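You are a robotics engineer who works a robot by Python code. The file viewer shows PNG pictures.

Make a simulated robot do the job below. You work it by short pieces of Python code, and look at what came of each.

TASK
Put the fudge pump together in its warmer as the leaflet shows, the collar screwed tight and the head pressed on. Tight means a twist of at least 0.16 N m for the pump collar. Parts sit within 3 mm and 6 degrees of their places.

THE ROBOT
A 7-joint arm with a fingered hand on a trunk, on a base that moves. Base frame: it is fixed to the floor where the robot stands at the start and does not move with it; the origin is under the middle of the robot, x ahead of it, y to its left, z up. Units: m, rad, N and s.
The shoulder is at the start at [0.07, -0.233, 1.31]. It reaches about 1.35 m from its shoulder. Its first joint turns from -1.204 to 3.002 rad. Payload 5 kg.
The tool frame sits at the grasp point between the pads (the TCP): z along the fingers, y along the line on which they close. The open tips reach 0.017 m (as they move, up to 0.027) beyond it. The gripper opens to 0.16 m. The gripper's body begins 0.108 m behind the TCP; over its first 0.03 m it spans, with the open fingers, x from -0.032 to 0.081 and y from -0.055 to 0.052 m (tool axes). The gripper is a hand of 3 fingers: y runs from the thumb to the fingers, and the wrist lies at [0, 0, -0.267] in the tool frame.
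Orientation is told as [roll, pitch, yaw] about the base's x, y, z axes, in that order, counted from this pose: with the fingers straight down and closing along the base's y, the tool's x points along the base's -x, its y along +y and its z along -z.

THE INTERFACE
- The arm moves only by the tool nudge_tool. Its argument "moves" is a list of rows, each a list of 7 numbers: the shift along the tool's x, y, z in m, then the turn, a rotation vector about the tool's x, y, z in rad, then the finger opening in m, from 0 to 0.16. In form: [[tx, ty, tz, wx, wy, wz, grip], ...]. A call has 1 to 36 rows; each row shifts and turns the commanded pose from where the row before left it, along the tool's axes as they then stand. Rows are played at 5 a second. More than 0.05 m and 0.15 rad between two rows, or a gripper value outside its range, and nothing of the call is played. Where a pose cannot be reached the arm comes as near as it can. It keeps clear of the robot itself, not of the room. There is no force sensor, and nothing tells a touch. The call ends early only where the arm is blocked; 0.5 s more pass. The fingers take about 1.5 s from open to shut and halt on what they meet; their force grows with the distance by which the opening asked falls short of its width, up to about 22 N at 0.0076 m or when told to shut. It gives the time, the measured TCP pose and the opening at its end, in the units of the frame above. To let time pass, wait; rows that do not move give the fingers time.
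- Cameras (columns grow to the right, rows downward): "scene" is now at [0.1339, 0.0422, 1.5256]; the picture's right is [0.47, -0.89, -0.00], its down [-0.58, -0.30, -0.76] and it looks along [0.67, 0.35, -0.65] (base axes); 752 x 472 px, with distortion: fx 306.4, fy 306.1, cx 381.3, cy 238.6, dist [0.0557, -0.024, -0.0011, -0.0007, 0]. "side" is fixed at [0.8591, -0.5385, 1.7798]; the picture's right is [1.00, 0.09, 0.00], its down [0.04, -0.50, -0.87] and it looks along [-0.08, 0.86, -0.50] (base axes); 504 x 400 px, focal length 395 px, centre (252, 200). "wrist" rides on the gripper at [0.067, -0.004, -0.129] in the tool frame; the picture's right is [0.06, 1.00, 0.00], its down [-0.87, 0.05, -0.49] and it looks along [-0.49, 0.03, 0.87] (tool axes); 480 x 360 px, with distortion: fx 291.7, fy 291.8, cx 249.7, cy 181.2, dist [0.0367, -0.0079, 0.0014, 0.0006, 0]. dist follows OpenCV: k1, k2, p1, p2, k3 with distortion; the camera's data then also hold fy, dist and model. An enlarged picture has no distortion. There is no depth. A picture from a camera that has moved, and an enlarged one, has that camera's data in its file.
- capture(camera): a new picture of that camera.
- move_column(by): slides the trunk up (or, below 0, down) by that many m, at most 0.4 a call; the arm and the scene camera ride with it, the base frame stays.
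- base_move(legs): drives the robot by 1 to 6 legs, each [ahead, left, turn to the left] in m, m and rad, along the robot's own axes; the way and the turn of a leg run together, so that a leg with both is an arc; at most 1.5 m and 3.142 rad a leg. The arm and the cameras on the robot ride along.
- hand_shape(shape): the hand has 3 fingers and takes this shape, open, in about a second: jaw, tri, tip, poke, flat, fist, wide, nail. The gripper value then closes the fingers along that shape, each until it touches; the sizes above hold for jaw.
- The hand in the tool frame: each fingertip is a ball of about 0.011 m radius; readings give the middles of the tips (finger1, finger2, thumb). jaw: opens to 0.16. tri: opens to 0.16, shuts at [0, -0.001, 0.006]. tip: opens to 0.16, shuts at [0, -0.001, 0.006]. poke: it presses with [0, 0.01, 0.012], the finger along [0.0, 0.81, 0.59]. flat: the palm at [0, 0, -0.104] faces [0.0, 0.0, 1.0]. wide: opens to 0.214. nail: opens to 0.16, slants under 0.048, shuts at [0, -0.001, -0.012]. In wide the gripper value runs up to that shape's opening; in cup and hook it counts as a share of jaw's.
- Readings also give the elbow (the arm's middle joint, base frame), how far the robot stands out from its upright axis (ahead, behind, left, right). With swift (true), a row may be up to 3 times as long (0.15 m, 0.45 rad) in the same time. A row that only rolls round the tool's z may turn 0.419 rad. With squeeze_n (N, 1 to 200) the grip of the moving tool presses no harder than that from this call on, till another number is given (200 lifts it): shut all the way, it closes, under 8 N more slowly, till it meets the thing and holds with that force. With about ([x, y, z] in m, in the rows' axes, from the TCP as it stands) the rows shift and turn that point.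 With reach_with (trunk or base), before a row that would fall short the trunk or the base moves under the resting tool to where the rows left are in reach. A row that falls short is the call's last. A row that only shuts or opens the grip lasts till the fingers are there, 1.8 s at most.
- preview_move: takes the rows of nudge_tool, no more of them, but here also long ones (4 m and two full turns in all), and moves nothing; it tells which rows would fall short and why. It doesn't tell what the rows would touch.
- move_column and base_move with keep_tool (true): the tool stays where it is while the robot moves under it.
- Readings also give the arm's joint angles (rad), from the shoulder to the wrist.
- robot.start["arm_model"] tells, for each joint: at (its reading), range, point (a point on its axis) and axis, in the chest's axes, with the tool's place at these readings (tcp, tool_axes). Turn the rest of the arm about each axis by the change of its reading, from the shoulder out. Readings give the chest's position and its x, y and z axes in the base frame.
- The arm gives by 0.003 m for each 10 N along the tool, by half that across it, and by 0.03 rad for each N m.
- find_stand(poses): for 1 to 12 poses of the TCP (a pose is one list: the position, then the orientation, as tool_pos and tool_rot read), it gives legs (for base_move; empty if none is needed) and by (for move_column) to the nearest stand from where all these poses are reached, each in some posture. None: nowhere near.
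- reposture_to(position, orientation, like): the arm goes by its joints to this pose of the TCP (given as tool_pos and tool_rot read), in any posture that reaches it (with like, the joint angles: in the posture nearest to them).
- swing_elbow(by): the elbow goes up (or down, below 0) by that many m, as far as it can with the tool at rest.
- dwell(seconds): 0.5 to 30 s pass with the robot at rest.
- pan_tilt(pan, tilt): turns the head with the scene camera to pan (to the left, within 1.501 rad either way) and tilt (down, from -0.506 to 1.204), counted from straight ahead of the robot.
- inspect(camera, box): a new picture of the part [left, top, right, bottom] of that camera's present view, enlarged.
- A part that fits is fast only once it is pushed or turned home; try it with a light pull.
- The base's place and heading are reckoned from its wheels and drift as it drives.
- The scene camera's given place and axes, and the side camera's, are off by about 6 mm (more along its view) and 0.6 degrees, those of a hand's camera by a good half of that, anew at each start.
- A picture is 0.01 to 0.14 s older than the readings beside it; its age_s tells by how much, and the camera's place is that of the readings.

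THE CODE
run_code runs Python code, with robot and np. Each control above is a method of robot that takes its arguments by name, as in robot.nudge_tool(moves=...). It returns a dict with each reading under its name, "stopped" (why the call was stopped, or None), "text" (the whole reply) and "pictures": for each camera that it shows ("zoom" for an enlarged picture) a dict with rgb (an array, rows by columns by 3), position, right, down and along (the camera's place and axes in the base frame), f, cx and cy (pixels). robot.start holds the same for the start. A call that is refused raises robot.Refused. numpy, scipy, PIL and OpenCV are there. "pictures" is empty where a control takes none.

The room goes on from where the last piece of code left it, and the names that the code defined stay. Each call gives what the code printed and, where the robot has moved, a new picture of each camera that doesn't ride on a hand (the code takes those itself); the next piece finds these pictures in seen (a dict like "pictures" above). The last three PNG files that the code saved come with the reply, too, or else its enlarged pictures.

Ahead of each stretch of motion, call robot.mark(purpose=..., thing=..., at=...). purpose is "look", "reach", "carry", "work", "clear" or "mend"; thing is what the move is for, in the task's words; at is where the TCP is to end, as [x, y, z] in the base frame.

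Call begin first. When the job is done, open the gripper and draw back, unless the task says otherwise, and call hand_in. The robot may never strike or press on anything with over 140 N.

Request:
begin()

```text
The code runs in /workdir/runs/start0.
clock: 0.0
tool_pos: [0.2952, 0.3807, 1.1733]
tool_rot: [0.0, 0.002, -0.001]
width: 0.1597
shape: jaw
fingertips: [[0.0156, 0.0899, 0.0062], [-0.0152, 0.09, 0.0065], [0.0005, -0.0919, 0.0051]]
joint angles: [2.056, -0.386, -1.342, 1.876, -1.461, 0.433, 2.337]
elbow: [0.5133, 0.0084, 1.5561]
trunk travel left (down, up): [-0.7, 0.24]
robot x, y, heading: [0.0001, -0.0005, 0.004]
stands out: [0.62, 0.28, 0.483, 0.323]
chest position: [0.0042, -0.0003, 1.3089]
chest axes: [[1.0, 0.0, -0.0033], [0.0, 1.0, -0.0005], [0.0033, 0.0005, 1.0]]
head pan, tilt: [0.483, 0.709]
at 0 s; pictures: scene, side
```

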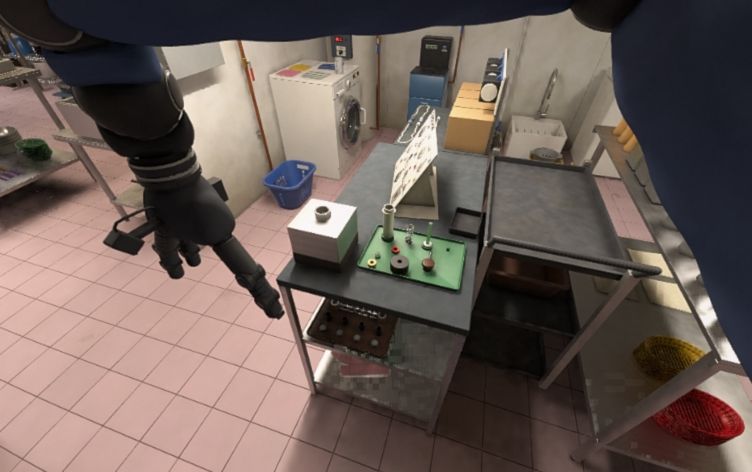

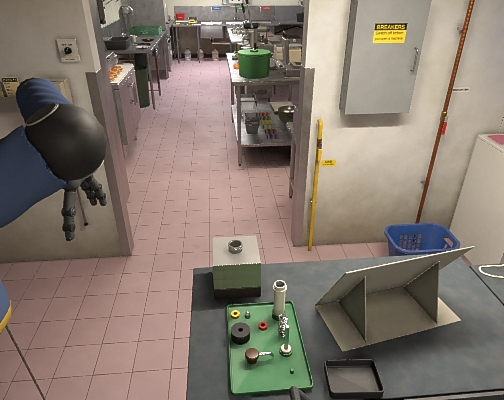

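```python
import numpy as np, json
from PIL import Image
print({k:v for k,v in robot.start.items() if k not in('pictures','text')})
for c,p in robot.start['pictures'].items():
    print(c,{k:v for k,v in p.items() if k!='rgb'})
r=robot.inspect(camera='scene',box=[350,190,480,300])
r=robot.inspect(camera='scene',box=[370,95,470,225])
r=robot.inspect(camera='side',box=[200,270,330,400])
```

```text
{'stopped': None, 'clock': 0.0, 'tool_pos': [0.2952, 0.3807, 1.1733], 'tool_rot': [0.0, 0.002, -0.001], 'width': 0.1597, 'shape': 'jaw', 'fingertips': [[0.0156, 0.0899, 0.0062], [-0.0152, 0.09, 0.0065], [0.0005, -0.0919, 0.0051]], 'joint angles': [2.056, -0.386, -1.342, 1.876, -1.461, 0.433, 2.337], 'elbow': [0.5133, 0.0084, 1.5561], 'trunk travel left (down, up)': [-0.7, 0.24], 'robot x, y, heading': [0.0001, -0.0005, 0.004], 'stands out': [0.62, 0.28, 0.483, 0.323], 'chest position': [0.0042, -0.0003, 1.3089], 'chest axes': [[1.0, 0.0, -0.0033], [0.0, 1.0, -0.0005], [0.0033, 0.0005, 1.0]], 'head pan, tilt': [0.483, 0.709], 'arm_model': {'at': [2.05565, -0.38502, -1.34198, 1.87605, -1.46084, 0.43284, 2.337], 'range': [[-1.15192, 2.96706], [-0.40143, 2.56563], [-2.56563, 2.56563], [0.03491, 2.51327], [-1.46608, 1.46608], [-2.00713, 2.00713], [-3.00197, 3.00197]], 'point': [[0.0657, -0.1459, 0.0007], [0.0657, -0.2338, 0.0006], [0.2036, -0.1706, 0.0739], [0.5092, 0.0111, 0.246], [0.2556, 0.3521, 0.2183], [0.2846, 0.3795, 0.1329], [0.2849, 0.3796, 0.0779]], 'axis': [[0.0, -1.0, -0.0005], [0.469, 0.0004, -0.8832], [0.8185, 0.3754, 0.4348], [-0.3816, -0.2106, 0.9], [0.6516, 0.6293, 0.4235], [-0.6935, 0.7204, -0.0035], [0.0057, 0.0006, -1.0]], 'slides': [False, False, False, False, False, False, False], 'tcp': [0.2861, 0.3797, -0.1338], 'tool_axes': [[-1.0, -0.0001, -0.0057], [-0.0001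, 1.0, 0.0006], [0.0057, 0.0006, -1.0]]}}
scene {'position': array([0.1339, 0.0422, 1.5256]), 'right': array([ 0.4655, -0.885 , -0.0011]), 'down': array([-0.5785, -0.3033, -0.7572]), 'along': array([ 0.6698,  0.3532, -0.6532]), 'f': 306.4, 'cx': 381.3, 'cy': 238.6, 'fy': 306.1, 'dist': array([ 0.0557, -0.024 , -0.0011, -0.0007,  0.    ]), 'model': 'radial', 'age_s': 0.046}
wrist {'position': array([0.2268, 0.3739, 1.3021]), 'right': array([-6.190e-02,  9.981e-01,  4.000e-04]), 'down': array([0.8695, 0.0538, 0.491 ]), 'along': array([ 0.49  ,  0.0307, -0.8712]), 'f': 291.7, 'cx': 249.7, 'cy': 181.2, 'fy': 291.8, 'dist': array([ 0.0367, -0.0079,  0.0014,  0.0006,  0.    ]), 'model': 'radial', 'age_s': 0.034}
side {'position': array([ 0.8591, -0.5385,  1.7798]), 'right': array([0.9962, 0.0871, 0.    ]), 'down': array([ 0.0434, -0.4958, -0.8673]), 'along': array([-0.0755,  0.8641, -0.4977]), 'f': 394.8, 'cx': 252.0, 'cy': 200.0, 'age_s': 0.045}
at 0 s; pictures: 002_zoom.png, 003_zoom.png, 004_zoom.png
```

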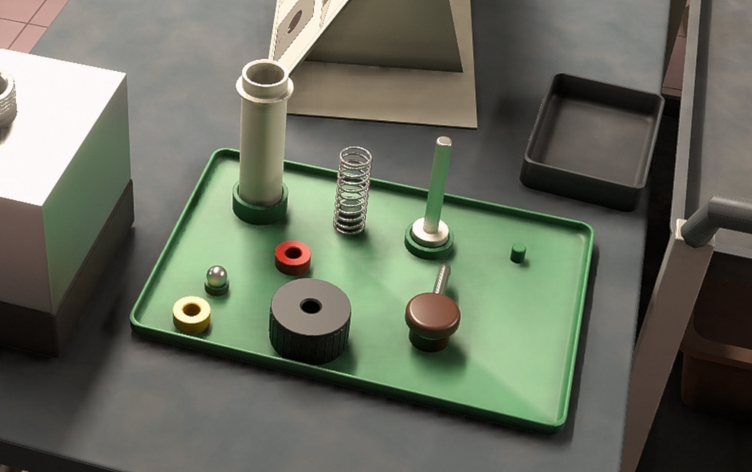

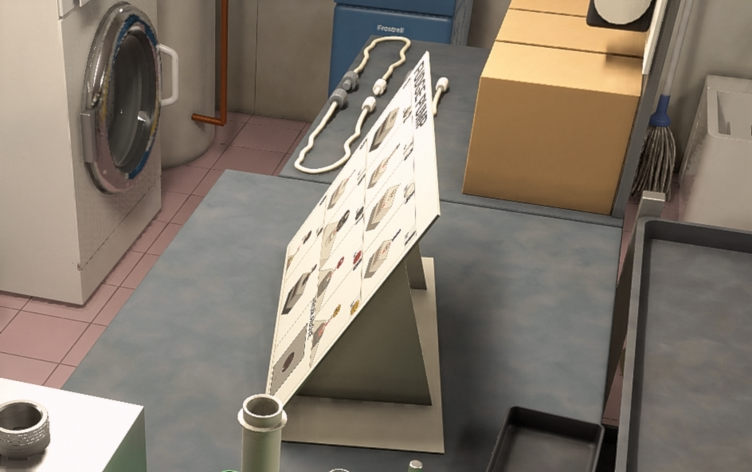

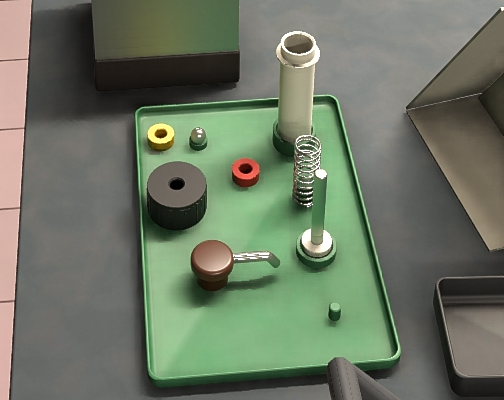

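```python
import cv2
from scipy.spatial.transform import Rotation as Rot
np.set_printoptions(precision=4,suppress=True,linewidth=160)
def ray(p,u,v):
    f=p['f']; fy=p.get('fy',f)
    if 'dist' in p and p['dist'] is not None and np.any(p['dist']):
        K=np.array([[f,0,p['cx']],[0,fy,p['cy']],[0,0,1.]])
        x,y=cv2.undistortPoints(np.array([[[u,v]]],float),K,np.array(p['dist'],float))[0,0]
    else:
        x,y=(u-p['cx'])/f,(v-p['cy'])/fy
    d=np.array(p['right'])*x+np.array(p['down'])*y+np.array(p['along'])
    return np.array(p['position'],float),d/np.linalg.norm(d)
def proj(p,X):
    X=np.array(X,float)-p['position']
    c=np.array([X@p['right'],X@p['down'],X@p['along']])
    f=p['f']; fy=p.get('fy',f)
    K=np.array([[f,0,p['cx']],[0,fy,p['cy']],[0,0,1.]])
    d=np.array(p['dist'],float) if 'dist' in p and p['dist'] is not None else np.zeros(5)
    return cv2.projectPoints(c[None],np.zeros(3),np.zeros(3),K,d)[0][0,0]
def tri(*obs):
    A=np.zeros((3,3));b=np.zeros(3);rs=[]
    for p,u,v in obs:
        o,d=ray(p,u,v);M=np.eye(3)-np.outer(d,d);A+=M;b+=M@o;rs.append((o,M))
    X=np.linalg.solve(A,b)
    return X,[round(float(np.linalg.norm(M@(X-o))),4) for o,M in rs]
def onz(p,u,v,z):
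    o,d=ray(p,u,v);return o+d*(z-o[2])/d[2]
def meta(p): return {k:v for k,v in p.items() if k!='rgb'}
def zoom(cam,box,name=None):
    p=robot.inspect(camera=cam,box=[int(b) for b in box])['pictures']['zoom']
    return p
Z={}
Z['sc_tray']=zoom('scene',[350,190,480,300]);Z['sd_tray']=zoom('side',[200,270,330,400])
print(meta(Z['sc_tray']),meta(Z['sd_tray']))
a,b=Z['sc_tray'],Z['sd_tray']
for n,pa,pb in [('cyltop',(264,71),(298,42)),('rodtop',(444,141),(321,173)),('yellow',(191,309),(160,132)),('red',(293,252),(245,168)),('collar',(311,305),(177,184)),('head',(433,310),(212,256)),('ball',(217,274),(198,135)),('peg',(519,247),(334,307)),('spring',(355,155),(308,143))]:
    print(n,tri((a,*pa),(b,*pb)))
Z['sc_w']=zoom('scene',[280,185,370,275]);Z['sd_w']=zoom('side',[195,225,285,305]);Z['sd_l']=zoom('side',[305,230,490,370])
```

```text
{'position': array([0.1339, 0.0422, 1.5256]), 'right': array([ 0.4655, -0.885 , -0.0011]), 'down': array([-0.5785, -0.3033, -0.7572]), 'along': array([ 0.6698,  0.3532, -0.6532]), 'f': 1315.0, 'cx': 232.2, 'cy': 208.1, 'age_s': 0.046} {'position': array([ 0.8591, -0.5385,  1.7798]), 'right': array([0.9962, 0.0871, 0.    ]), 'down': array([ 0.0434, -0.4958, -0.8673]), 'along': array([-0.0755,  0.8641, -0.4977]), 'f': 1214.8, 'cx': 212.0, 'cy': -215.4, 'age_s': 0.045}
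cyltop (array([0.8657, 0.3979, 0.9534]), [0.0058, 0.0058])
rodtop (array([0.8917, 0.2604, 0.9193]), [0.0052, 0.0052])
yellow (array([0.7259, 0.3855, 0.8297]), [0.0065, 0.0065])
red (array([0.8182, 0.3461, 0.8281]), [0.0068, 0.0068])
collar (array([0.7539, 0.3013, 0.848 ]), [0.0066, 0.0066])
head (array([0.7953, 0.2231, 0.8431]), [0.0062, 0.0062])
ball (array([0.7664, 0.385 , 0.8305]), [0.0072, 0.0072])
peg (array([0.9092, 0.1931, 0.8247]), [0.0069, 0.0069])
spring (array([0.8799, 0.3253, 0.8896]), [0.0058, 0.0058])
at 0 s; pictures: 007_zoom.png, 008_zoom.png, 009_zoom.png
```

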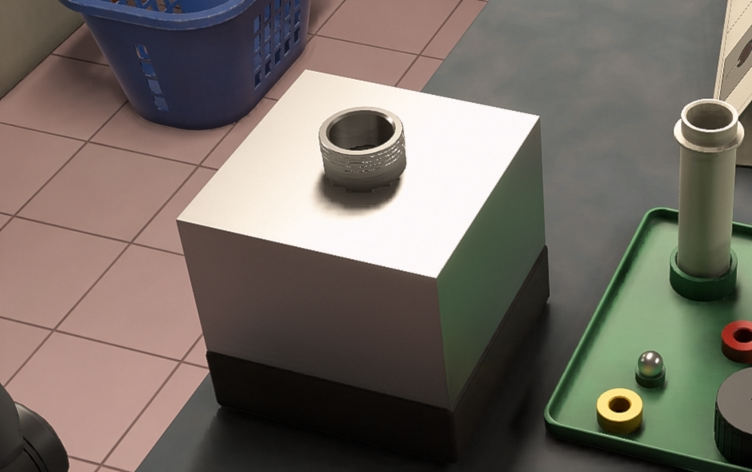

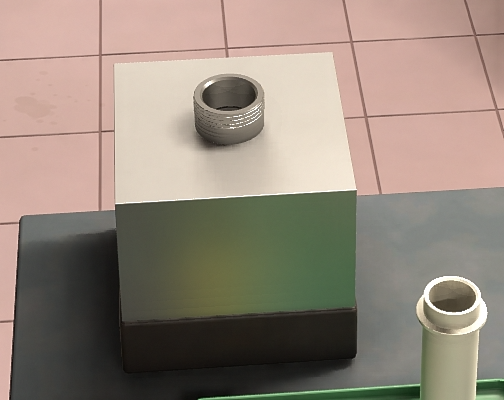

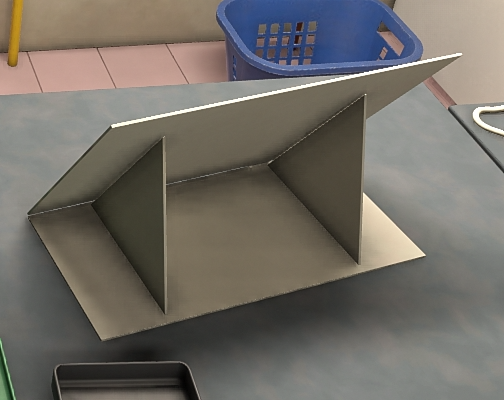

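```python
a,b=Z['sc_w'],Z['sd_w']
print('neck',tri((a,361,128),(b,229,91)))
for pa,pb in [((177,220),(115,203)),((438,277),(115,203)),((541,117),(356,190)),((306,70),(334,53)),((177,220),(115,63))]:
    print(tri((a,*pa),(b,*pb)))
Z['sc_l']=zoom('scene',[370,95,470,225])
a,b=Z['sc_l'],Z['sd_l']
L={}
for n,pa,pb in [('topnear',(439,215),(112,126)),('topfar',(427,52),(461,54)),('botnear',(263,415),(28,215)),('basenear',(443,452),(103,340)),('basefar',(434,258),(425,255))]:
    L[n]=tri((a,*pa),(b,*pb));print(n,L[n])
Z['l1']=zoom('scene',[385,100,445,160]);Z['l2']=zoom('scene',[380,145,440,210])
```

```text
neck (array([0.7099, 0.54  , 0.9937]), [0.0055, 0.0055])
(array([0.6284, 0.5863, 0.916 ]), [0.0542, 0.0542])
(array([0.6471, 0.4486, 0.967 ]), [0.0054, 0.0054])
(array([0.8006, 0.4779, 0.9652]), [0.0056, 0.0056])
(array([0.7741, 0.6322, 0.9659]), [0.0066, 0.0066])
(array([0.6198, 0.6026, 0.9674]), [0.0058, 0.0058])
topnear (array([1.042 , 0.3142, 1.0772]), [0.0033, 0.0033])
topfar (array([1.4377, 0.4719, 1.077 ]), [0.0049, 0.0049])
botnear (array([0.9886, 0.4503, 0.8352]), [0.0168, 0.0168])
basenear (array([1.0613, 0.2816, 0.8088]), [0.0068, 0.0068])
basefar (array([1.4551, 0.4363, 0.811 ]), [0.0066, 0.0066])
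at 0 s; pictures: 010_zoom.png, 011_zoom.png, 012_zoom.png
```

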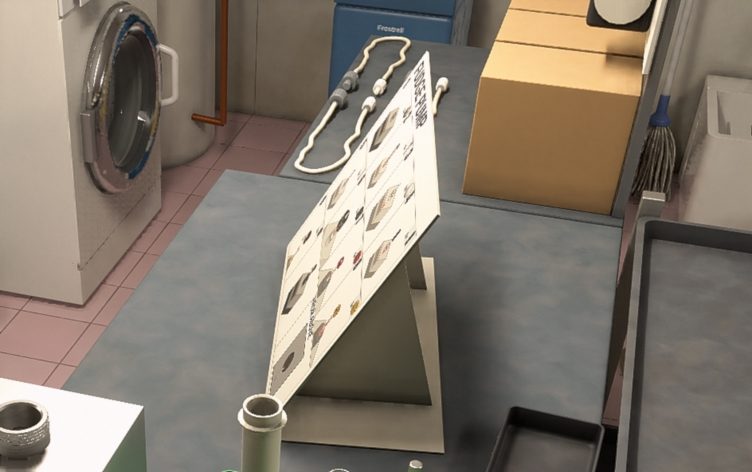

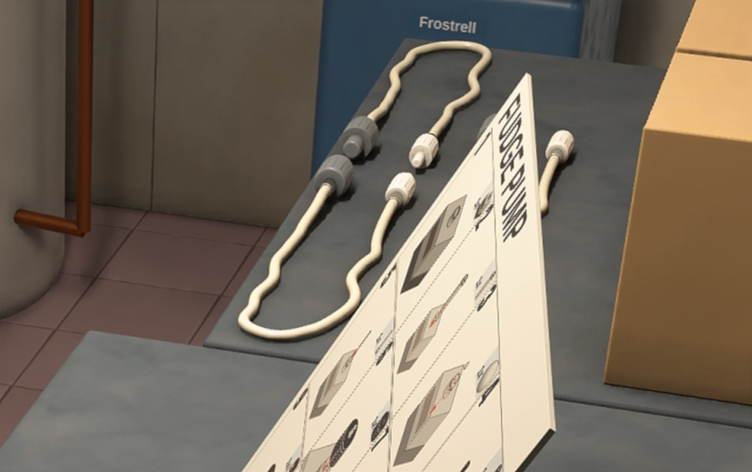

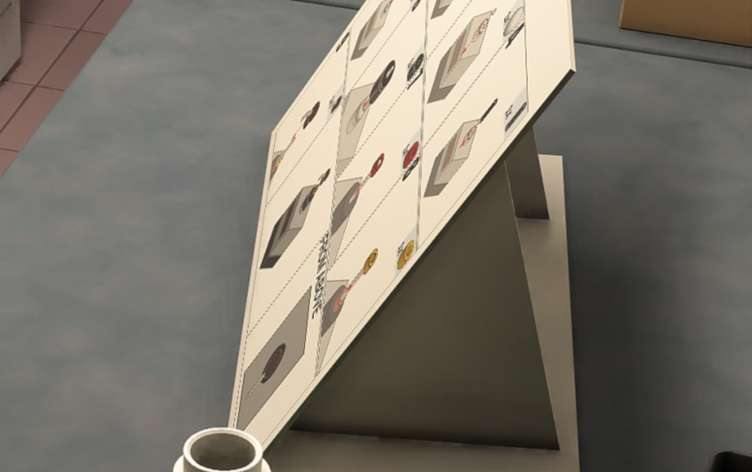

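```python
a=Z['sc_l']
TL=onz(a,427,52,1.077);TR=onz(a,439,215,1.077);BL=onz(a,288,245,0.812)
print(TL,TR,BL)
ex=TR-TL;ey=BL-TL
print(np.linalg.norm(ex),np.linalg.norm(ey),ex@ey, np.cross(ey,ex)/np.linalg.norm(np.cross(ey,ex)))
def rectify(pics,O,ex,ey,W=1500,H=1100):
    u,v=np.meshgrid(np.linspace(-.02,1.02,W),np.linspace(-.02,1.02,H))
    X=O+u[...,None]*ex+v[...,None]*ey
    out=np.zeros((H,W,3),np.float32);wt=np.zeros((H,W,1),np.float32)
    for p in pics:
        Y=X-p['position']
        x=(Y@p['right'])/(Y@p['along'])*p['f']+p['cx'];y=(Y@p['down'])/(Y@p['along'])*p['f']+p['cy']
        im=cv2.remap(p['rgb'],x.astype(np.float32),y.astype(np.float32),cv2.INTER_CUBIC)
        m=((x>1)&(y>1)&(x<p['rgb'].shape[1]-2)&(y<p['rgb'].shape[0]-2))[...,None]
        out+=im*m;wt+=m
    return (out/np.maximum(wt,1)).astype(np.uint8)
pics=[zoom('scene',[385,y,445,y+50]) for y in (100,115,130,145,160)]
print([p['f'] for p in pics])
Image.fromarray(rectify(pics,TL,ex,ey)).save('leaf.png')
```

```text
[1.4502 0.4784 1.077 ] [1.0484 0.3179 1.077 ] [1.4073 0.631  0.812 ]
0.4326660443299281 0.30877119080680554 -0.00724956010603444 [-0.3188  0.7982  0.5111]
[2939.6, 2930.0, 2920.6, 2911.2, 2901.9]
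at 0 s; pictures: leaf.png
```

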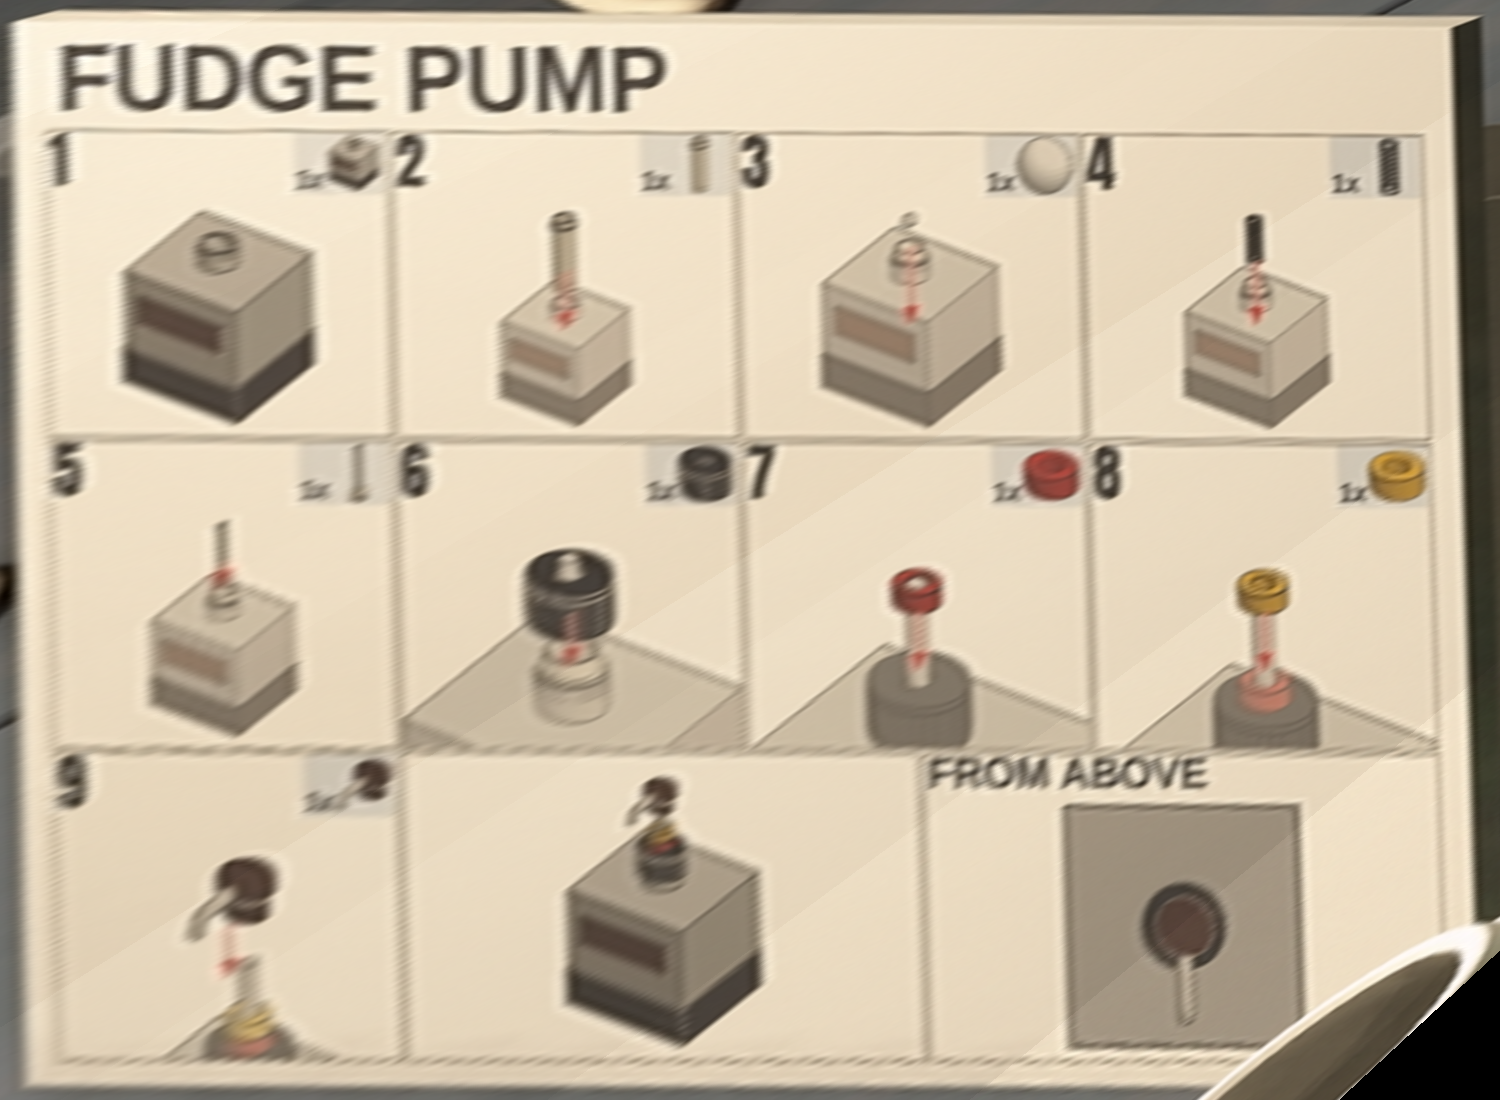

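```python
S0=robot.start['pictures']
w0=robot.capture(camera='wrist')['pictures']['wrist']
Image.fromarray(w0['rgb']).resize((960,720),Image.LANCZOS).save('w.png')
for uv in [(277,280),(469,333),(378,143),(313,392),(430,432)]:
    print(uv,onz(S0['scene'],*uv,0.805),onz(S0['scene'],*uv,0.0))
poses=[[0.71,0.54,1.15,0,0,0],[0.71,0.54,1.0,0,0,0],[0.866,0.398,0.94,0,0,0],[0.89,0.26,0.9,0,0,0],[0.726,0.385,0.83,0,0,0],[0.795,0.223,0.84,0,0,0]]
print(robot.find_stand(poses=poses)['text'])
Z['t1']=zoom('scene',[360,195,430,255]);Z['t2']=zoom('scene',[385,215,455,280])
Image.fromarray(Z['t1']['rgb']).save('a.png');Image.fromarray(Z['t2']['rgb']).save('b.png')
```

```text
(277, 280) [0.549  0.6261 0.805 ] [1.0128 1.2784 0.    ]
(469, 333) [0.6425 0.0495 0.805 ] [1.2108 0.0576 0.    ]
(378, 143) [1.5891 0.8293 0.805 ] [3.2146 1.7086 0.    ]
(313, 392) [0.3311 0.321  0.805 ] [0.5515 0.6325 0.    ]
(430, 432) [0.3795 0.059  0.805 ] [0.6539 0.0777 0.    ]
legs: [[0.075, 0.15, 0.0]]
by: 0.0
at 0 s; pictures: scene, side, w.png, a.png, b.png
```

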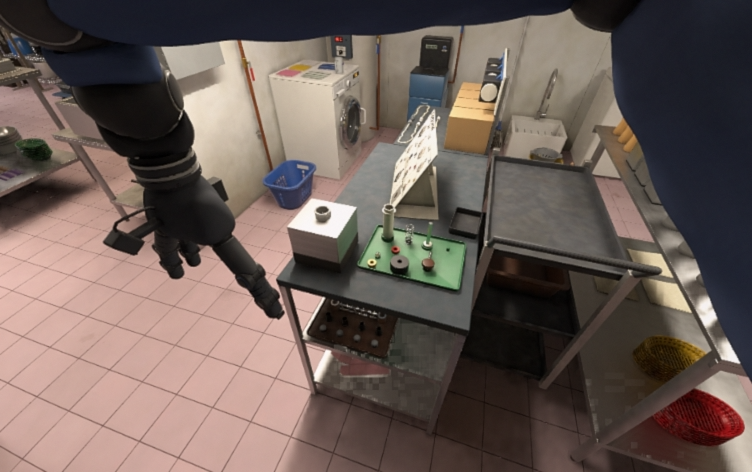

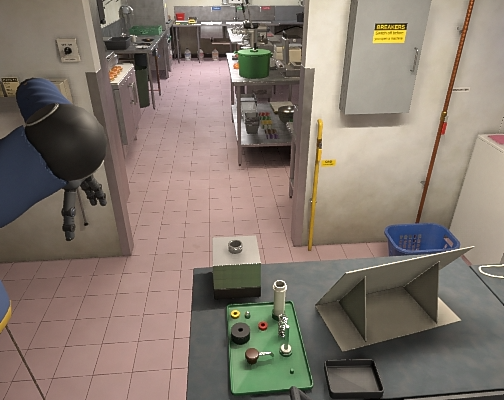

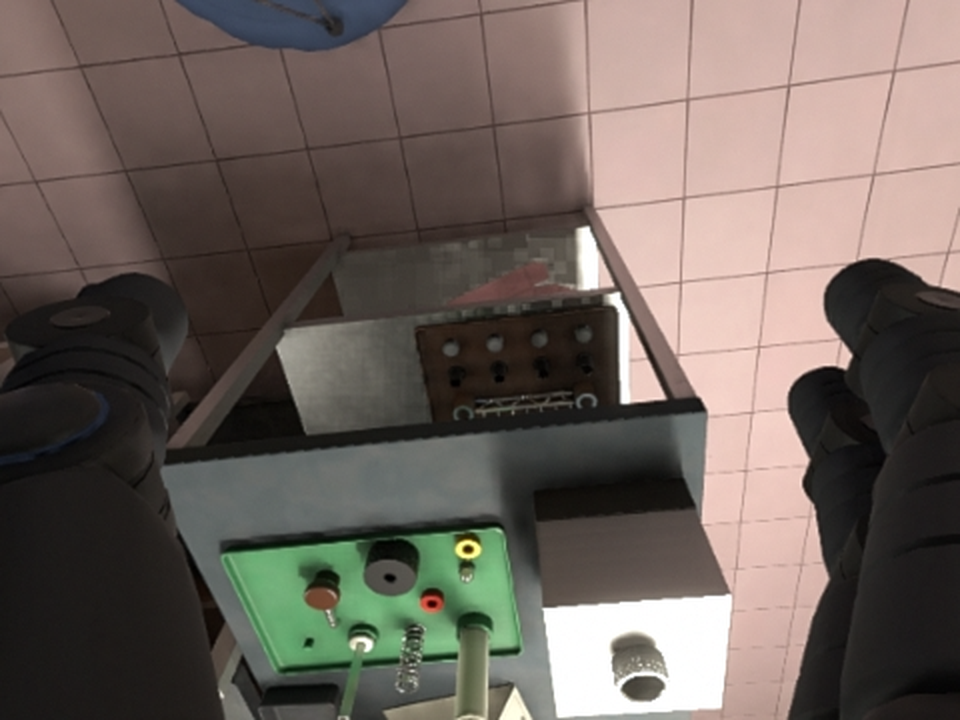

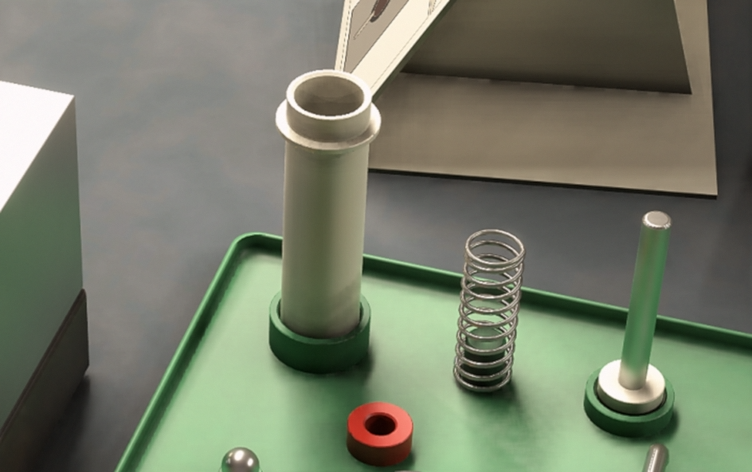

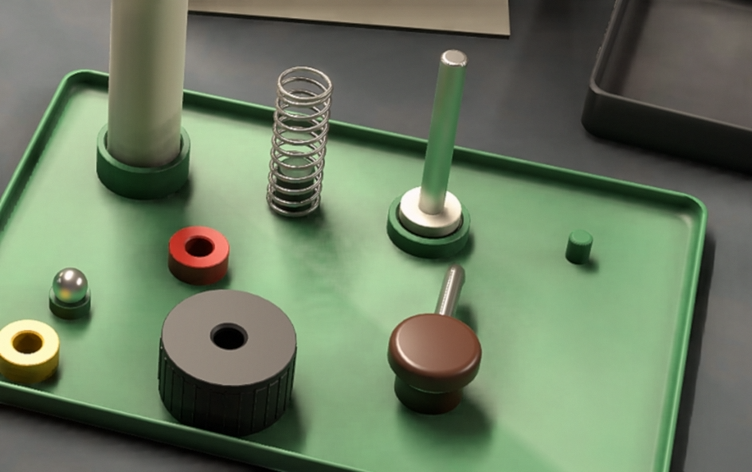

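```python
from scipy.optimize import least_squares
AM=robot.start['arm_model']
q0=np.array(AM['at']);rng=np.array(AM['range']);PT=np.array(AM['point']);AX=np.array(AM['axis']);AX/=np.linalg.norm(AX,axis=1)[:,None]
R0=np.diag([-1.,1,-1])
def Rof(rpy): return Rot.from_euler('xyz',rpy).as_matrix()@R0
def rpyof(R): return Rot.from_matrix(R@R0.T).as_euler('xyz')
def fk(q):
    R=np.eye(3);t=np.zeros(3);pts=[]
    for i in range(7):
        pts.append(R@PT[i]+t)
        Ri=Rot.from_rotvec(AX[i]*(q[i]-q0[i])).as_matrix()
        t=t+R@(PT[i]-Ri@PT[i]);R=R@Ri
    return R@np.array(AM['tcp'])+t,R@np.array(AM['tool_axes']).T,pts
def ik(p,R,qs,chest):
    mid=rng.mean(1);half=(rng[:,1]-rng[:,0])/2
    def f(q):
        a,B,_=fk(q)
        return np.r_[(a+chest-p)*100,Rot.from_matrix(B@R.T).as_rotvec()*30,0.1*((q-mid)/half)**3,0.03*(q-qs)]
    s=least_squares(f,np.clip(qs,rng[:,0]+1e-3,rng[:,1]-1e-3),bounds=(rng[:,0],rng[:,1]))
    return s.x,np.linalg.norm(s.fun[:6])
for base in [(0.15,0.55,0),(0.12,0.62,0.0),(0.15,0.62,0.1)]:
    ch=np.array([base[0],base[1],1.31+base[2]]);print(base)
    q=q0.copy()
    for P in [(0.71,0.54,1.15),(0.866,0.398,0.94),(0.71,0.54,1.0),(0.89,0.26,0.9),(0.726,0.385,0.83),(0.795,0.223,0.84)]:
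        q,e=ik(np.array(P),Rof([0,0,0]),q,ch);print(P,q,round(e,3),fk(q)[2][3]+ch)
```

```text
(0.15, 0.55, 0)
(0.71, 0.54, 1.15) [ 2.2777  0.3932 -1.951   2.1849 -1.1186  0.4823  1.7764] 0.0 [0.6283 0.1332 1.647 ]
(0.866, 0.398, 0.94) [ 1.9399  0.55   -2.1363  1.9124 -1.1269  0.1797  1.3124] 0.0 [0.6846 0.0497 1.472 ]
(0.71, 0.54, 1.0) [ 2.0498  0.3542 -2.0299  2.2064 -1.0844  0.2042  1.7973] 0.0 [0.7005 0.153  1.5455]
(0.89, 0.26, 0.9) [ 1.8738  0.7484 -2.1452  1.8348 -1.1656  0.1233  1.0469] 0.0 [ 0.6348 -0.0428  1.4215]
(0.726, 0.385, 0.83) [ 1.7422  0.6473 -2.1084  2.173  -1.1345 -0.1207  1.461 ] 0.0 [0.6795 0.0034 1.3728]
(0.795, 0.223, 0.84) [ 1.7588  0.9126 -2.0951  2.0153 -1.185  -0.0505  1.062 ] 0.0 [ 0.582  -0.1082  1.3622]
(0.12, 0.62, 0.0)
(0.71, 0.54, 1.15) [ 2.2947  0.5046 -2.0221  2.1744 -1.1537  0.4761  1.6258] 0.0 [0.5762 0.1442 1.636 ]
(0.866, 0.398, 0.94) [ 1.9394  0.6365 -2.1556  1.8456 -1.1504  0.1916  1.162 ] 0.0 [0.6315 0.0776 1.462 ]
(0.71, 0.54, 1.0) [ 2.0555  0.4857 -2.0731  2.1962 -1.1147  0.201   1.6476] 0.0 [0.6466 0.1532 1.5346]
(0.89, 0.26, 0.9) [ 1.8681  0.8079 -2.1513  1.7283 -1.1846  0.1483  0.889 ] 0.0 [0.5843 0.002  1.4124]
(0.726, 0.385, 0.83) [ 1.7398  0.777  -2.1014  2.1156 -1.1562 -0.1004  1.2846] 0.0 [0.606  0.0156 1.3642]
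(0.795, 0.223, 0.84) [ 1.7527  0.9863 -2.0815  1.9073 -1.2022 -0.0187  0.8913] 0.0 [ 0.5207 -0.0641  1.3544]
(0.15, 0.62, 0.1)
(0.71, 0.54, 1.15) [ 2.1381  0.5037 -2.0304  2.2665 -1.1304  0.2773  1.7089] 0.0 [0.6524 0.1446 1.671 ]
(0.866, 0.398, 0.94) [ 1.7626  0.6673 -2.1095  1.8653 -1.1295  0.0294  1.1629] 0.0 [0.6719 0.0641 1.4809]
(0.71, 0.54, 1.0) [ 1.8759  0.4762 -2.0897  2.2217 -1.1119  0.0016  1.6739] 0.0 [0.7113 0.1578 1.5488]
(0.89, 0.26, 0.9) [ 1.6739  0.8461 -2.0678  1.7377 -1.1484  0.0021  0.8743] 0.0 [ 0.6125 -0.0123  1.4348]
(0.726, 0.385, 0.83) [ 1.5122  0.7917 -2.0398  2.0732 -1.1344 -0.2717  1.2303] 0.0 [0.6327 0.0102 1.3703]
(0.795, 0.223, 0.84) [ 1.5068  1.0101 -1.9666  1.8825 -1.152  -0.1642  0.844 ] 0.0 [ 0.5424 -0.0709  1.376 ]
at 0 s; pictures: none, as the robot has not moved
```

```python
robot.mark(purpose='reach',thing='pump cylinder',at=[0.866,0.398,0.945])
r=robot.base_move(legs=[[0.12,0.60,0.0]]);print(r['text'])
r=robot.pan_tilt(pan=-0.25,tilt=0.85);print(r['text'])
st=r
w1=robot.capture(camera='wrist')['pictures']['wrist'];print(meta(w1))
Image.fromarray(w1['rgb']).resize((960,720),Image.LANCZOS).save('w.png')
```

```text
clock: 4.0
tool_pos: [0.4147, 0.9837, 1.1722]
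tool_rot: [-0.002, 0.002, 0.001]
width: 0.1597
shape: jaw
fingertips: [[0.0148, 0.0892, 0.0066], [-0.0148, 0.0899, 0.0055], [0.0005, -0.0919, 0.0051]]
joint angles: [2.056, -0.386, -1.342, 1.874, -1.461, 0.435, 2.335]
elbow: [0.6374, 0.6126, 1.5512]
trunk travel left (down, up): [-0.7, 0.24]
robot x, y, heading: [0.1222, 0.6017, 0.002]
stands out: [0.62, 0.28, 0.484, 0.322]
chest position: [0.1255, 0.6024, 1.3105]
chest axes: [[1.0, 0.0018, -0.0033], [-0.0018, 1.0, -0.0008], [0.0033, 0.0008, 1.0]]
head pan, tilt: [0.483, 0.709]
clock: 5.5
tool_pos: [0.414, 0.9837, 1.173]
tool_rot: [0.0, 0.002, 0.001]
width: 0.1597
shape: jaw
fingertips: [[0.015, 0.0904, 0.0075], [-0.0148, 0.0899, 0.0055], [0.0005, -0.0919, 0.0051]]
joint angles: [2.056, -0.386, -1.342, 1.874, -1.461, 0.433, 2.335]
elbow: [0.6353, 0.6159, 1.5549]
trunk travel left (down, up): [-0.7, 0.24]
robot x, y, heading: [0.1221, 0.6014, 0.002]
stands out: [0.62, 0.28, 0.483, 0.323]
chest position: [0.1262, 0.6019, 1.3091]
chest axes: [[1.0, 0.0017, -0.0033], [-0.0017, 1.0, -0.0004], [0.0033, 0.0004, 1.0]]
head pan, tilt: [-0.248, 0.848]
{'position': array([0.3484, 0.9784, 1.3033]), 'right': array([-0.0651,  0.9978, -0.0002]), 'down': array([0.8692, 0.0567, 0.4913]), 'along': array([ 0.4902,  0.0318, -0.871 ]), 'f': 291.7, 'cx': 249.7, 'cy': 181.2, 'fy': 291.8, 'dist': array([ 0.0367, -0.0079,  0.0014,  0.0006,  0.    ]), 'model': 'radial', 'age_s': 0.036}
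at 5 s; pictures: scene, side, w.png
```

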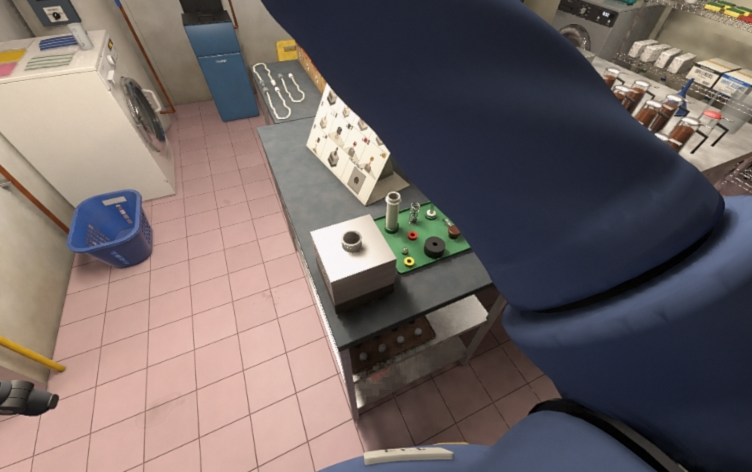

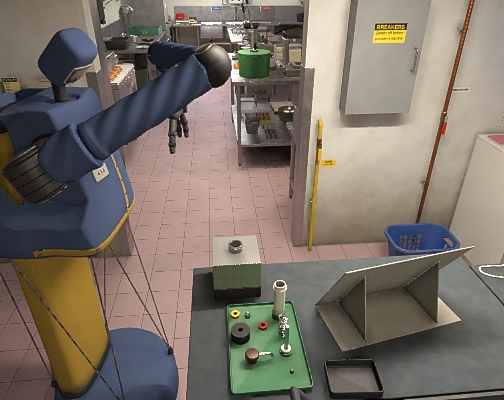

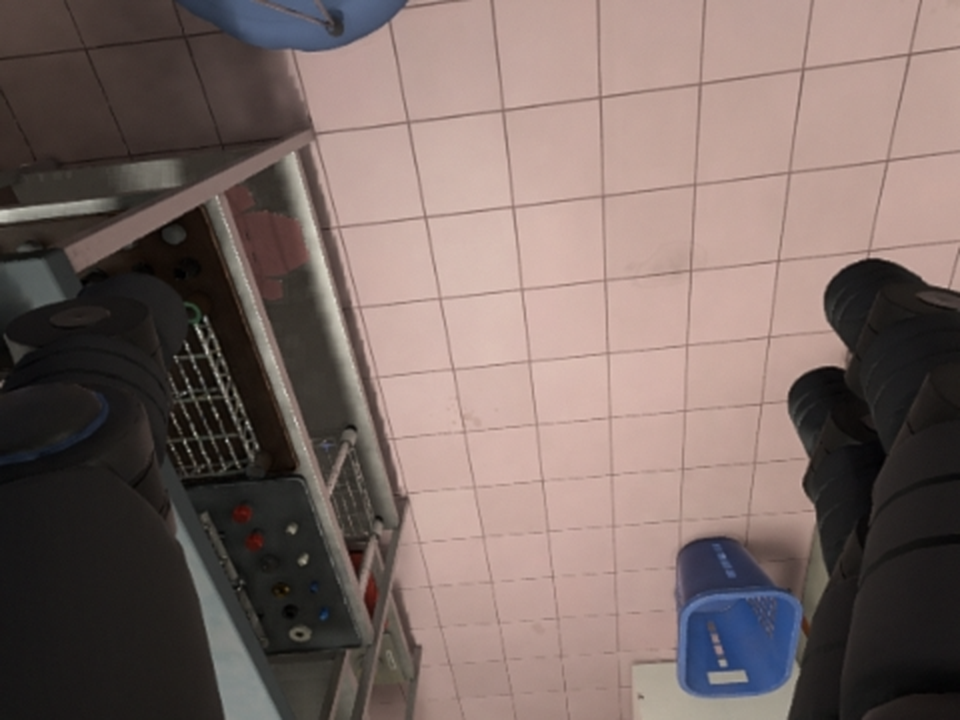

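```python
S1=dict(seen);print(meta(seen['scene']))
pics=[zoom('scene',[x,y,x+70,y+50]) for x in (295,335) for y in (75,110,135,160)]
Image.fromarray(rectify(pics,TL,ex,ey)).save('leaf.png')
Z['w2']=zoom('scene',[295,205,405,320]);Image.fromarray(Z['w2']['rgb']).save('a.png')
Z['t3']=zoom('scene',[375,185,480,280]);Image.fromarray(Z['t3']['rgb']).save('b.png')
```

```text
{'position': array([0.256 , 0.5824, 1.5136]), 'right': array([-0.2439, -0.9698,  0.0012]), 'down': array([-0.7299,  0.1827, -0.6587]), 'along': array([ 0.6386, -0.1615, -0.7524]), 'f': 306.4, 'cx': 381.3, 'cy': 238.6, 'fy': 306.1, 'dist': array([ 0.0557, -0.024 , -0.0011, -0.0007,  0.    ]), 'model': 'radial', 'age_s': 0.048}
at 5 s; pictures: leaf.png, a.png, b.png
```

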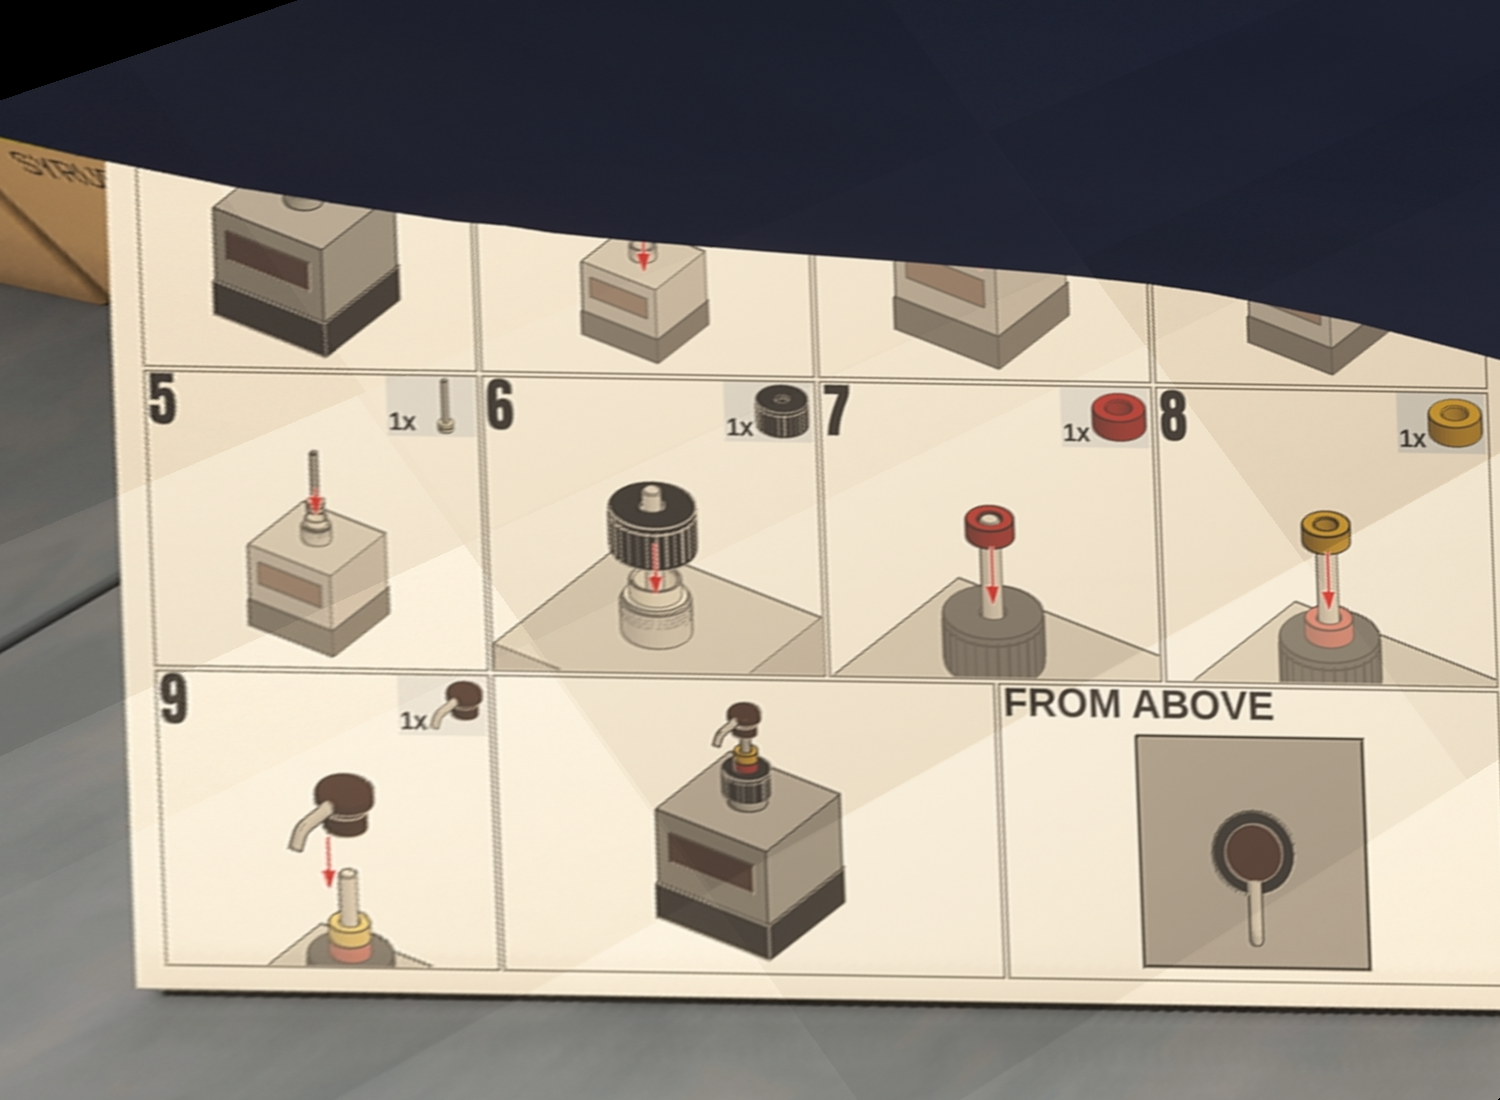

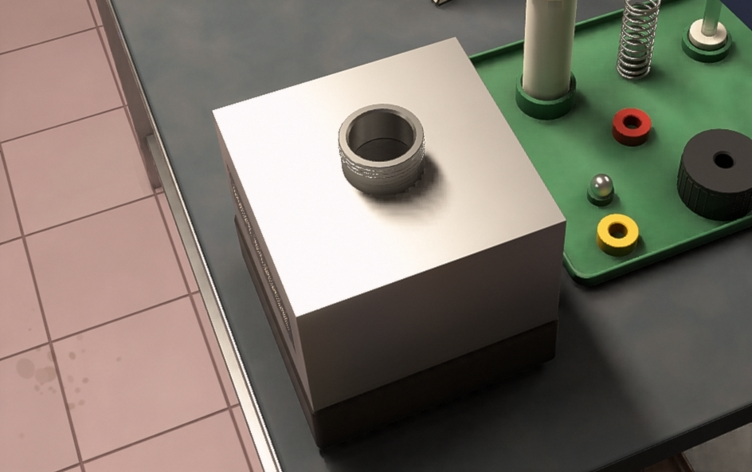

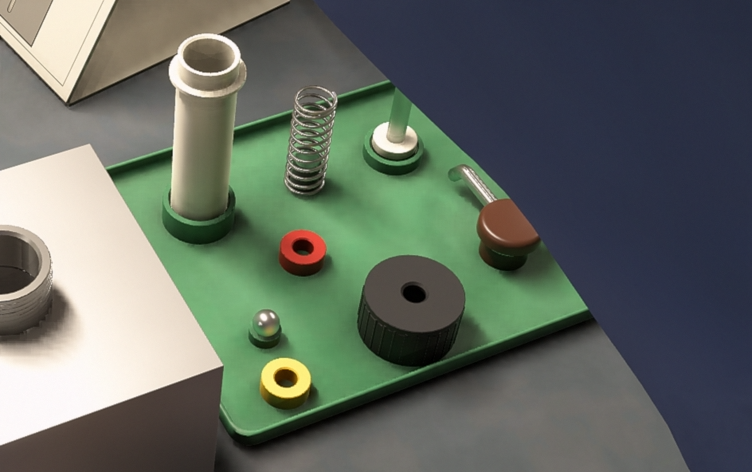

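```python
from scipy.spatial.transform import Slerp
from scipy.interpolate import CubicSpline
LOG=[]
cmd={'p':np.array([0.4144,0.9837,1.1727]),'R':Rof([-0.0005,0.002,0.001]),'g':0.16}
def Ryaw(y): return Rof([0,0,y])
def rows_for(poses):
    p,R=cmd['p'].copy(),cmd['R'].copy();rows=[]
    for P,Q,g in poses:
        rows.append([*map(float,R.T@(P-p)),*map(float,Rot.from_matrix(R.T@Q).as_rotvec()),float(g)]);p,R=P,Q
    return rows
def play(poses,show=True,**kw):
    global st
    for i in range(0,len(poses),36):
        ch=poses[i:i+36]
        st=robot.nudge_tool(moves=rows_for(ch),**kw)
        cmd['p'],cmd['R'],cmd['g']=np.array(ch[-1][0]),np.array(ch[-1][1]),ch[-1][2]
        LOG.append((cmd['p'].copy(),cmd['R'].copy(),{k:v for k,v in st.items() if k not in('pictures','text')}))
        if st['stopped']: print('STOPPED',st['stopped'],st['text']);break
    if show: rep()
    return st
def rep():
    print('t',st['clock'],'pos',st['tool_pos'],'err mm',np.round((np.array(st['tool_pos'])-cmd['p'])*1e3,1),'rot',st['tool_rot'],'rerr',np.round(Rot.from_matrix(Rof(st['tool_rot'])@cmd['R'].T).as_rotvec(),4),'w',st['width'])
    print('  tips',st['fingertips'],'q',st['joint angles'],'elbow',st['elbow'])
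def path(pts,R=None,g=None,v=0.04,w=0.13,blend=0.03,gspan=(0,1),rspan=(0,1),start=None):
    """flowing path through pts (corners rounded), eased at both ends"""
    p0,Ra,g0=start if start is not None else (cmd['p'],cmd['R'],cmd['g'])
    P=[np.array(p0,float)]+[np.array(p,float) for p in pts]
    D=[P[0]]
    for i in range(1,len(P)-1):
        a,b=P[i-1]-P[i],P[i+1]-P[i];d=min(blend,np.linalg.norm(a)*.5,np.linalg.norm(b)*.5)
        A,B=P[i]+a/np.linalg.norm(a)*d,P[i]+b/np.linalg.norm(b)*d
        D+=[(1-t)**2*A+2*t*(1-t)*P[i]+t*t*B for t in np.linspace(0,1,12)]
    D=np.array(D+[P[-1]]);s=np.r_[0,np.cumsum(np.linalg.norm(np.diff(D,axis=0),axis=1))]
    R=Ra if R is None else R;g=g0 if g is None else g
    rv=Rot.from_matrix(R@Ra.T).as_rotvec()
    n=max(1,int(np.ceil(max(s[-1]/v,np.linalg.norm(rv)/w/(rspan[1]-rspan[0])))))
    wts=np.ones(n) if n<2 else np.r_[0.3,0.7,np.ones(max(n-2,0)+0),0.7,0.3]
    T=np.cumsum(wts)/wts.sum();out=[]
    for t in T:
        p=np.array([np.interp(t*s[-1],s,D[:,k]) for k in range(3)]) if s[-1]>1e-9 else P[-1]
        tr=np.clip((t-rspan[0])/(rspan[1]-rspan[0]),0,1);tg=np.clip((t-gspan[0])/(gspan[1]-gspan[0]),0,1)
        out.append((p,Rot.from_rotvec(rv*tr).as_matrix()@Ra,g0+(g-g0)*tg))
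    return out
def go(*pts,kw={},**k): return play(path(pts,**k),**kw)
def cap(cam='wrist'): return robot.capture(camera=cam)['pictures'][cam]
def save(p,name,s=1):
    im=Image.fromarray(p['rgb'] if isinstance(p,dict) else p)
    if s!=1: im=im.resize((int(im.width*s),int(im.height*s)),Image.LANCZOS)
    im.save(name)
pp=path([(0.70,0.56,1.09)],R=Ryaw(0),g=0.08,v=0.045)
print(robot.preview_move(moves=rows_for(pp))['text'])
robot.mark(purpose='reach',thing='pump cylinder',at=[0.866,0.398,0.945])
play(pp)
W={}
W['a']=cap();print(meta(W['a']));print(meta(cap()));save(W['a'],'w.png',2)
```

```text
every row is in reach
fingertips at the last pose, as now bent (base frame): [[0.685, 0.65, 1.084], [0.715, 0.65, 1.085], [0.7, 0.468, 1.086]]
t 9.3 pos [0.7015, 0.5602, 1.0908] err mm [1.5 0.2 0.8] rot [0.0, 0.002, 0.001] rerr [-0.     0.002  0.001] w 0.0805
  tips [[0.0148, 0.0505, 0.0066], [-0.015, 0.0513, 0.0064], [0.0002, -0.0517, 0.0051]] q [2.11, 0.461, -1.887, 2.201, -1.237, 0.347, 1.721] elbow [0.6434, 0.1525, 1.5657]
{'position': array([0.6359, 0.5553, 1.2194]), 'right': array([-0.0643,  0.9979, -0.0013]), 'down': array([0.8708, 0.0567, 0.4884]), 'along': array([ 0.4875,  0.0302, -0.8726]), 'f': 291.7, 'cx': 249.7, 'cy': 181.2, 'fy': 291.8, 'dist': array([ 0.0367, -0.0079,  0.0014,  0.0006,  0.    ]), 'model': 'radial', 'age_s': 0.042}
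{'position': array([0.6359, 0.5553, 1.2194]), 'right': array([-0.0643,  0.9979, -0.0013]), 'down': array([0.8708, 0.0567, 0.4884]), 'along': array([ 0.4875,  0.0302, -0.8726]), 'f': 291.7, 'cx': 249.7, 'cy': 181.2, 'fy': 291.8, 'dist': array([ 0.0367, -0.0079,  0.0014,  0.0006,  0.    ]), 'model': 'radial', 'age_s': 0.042}
at 9 s; pictures: scene, side, w.png
```

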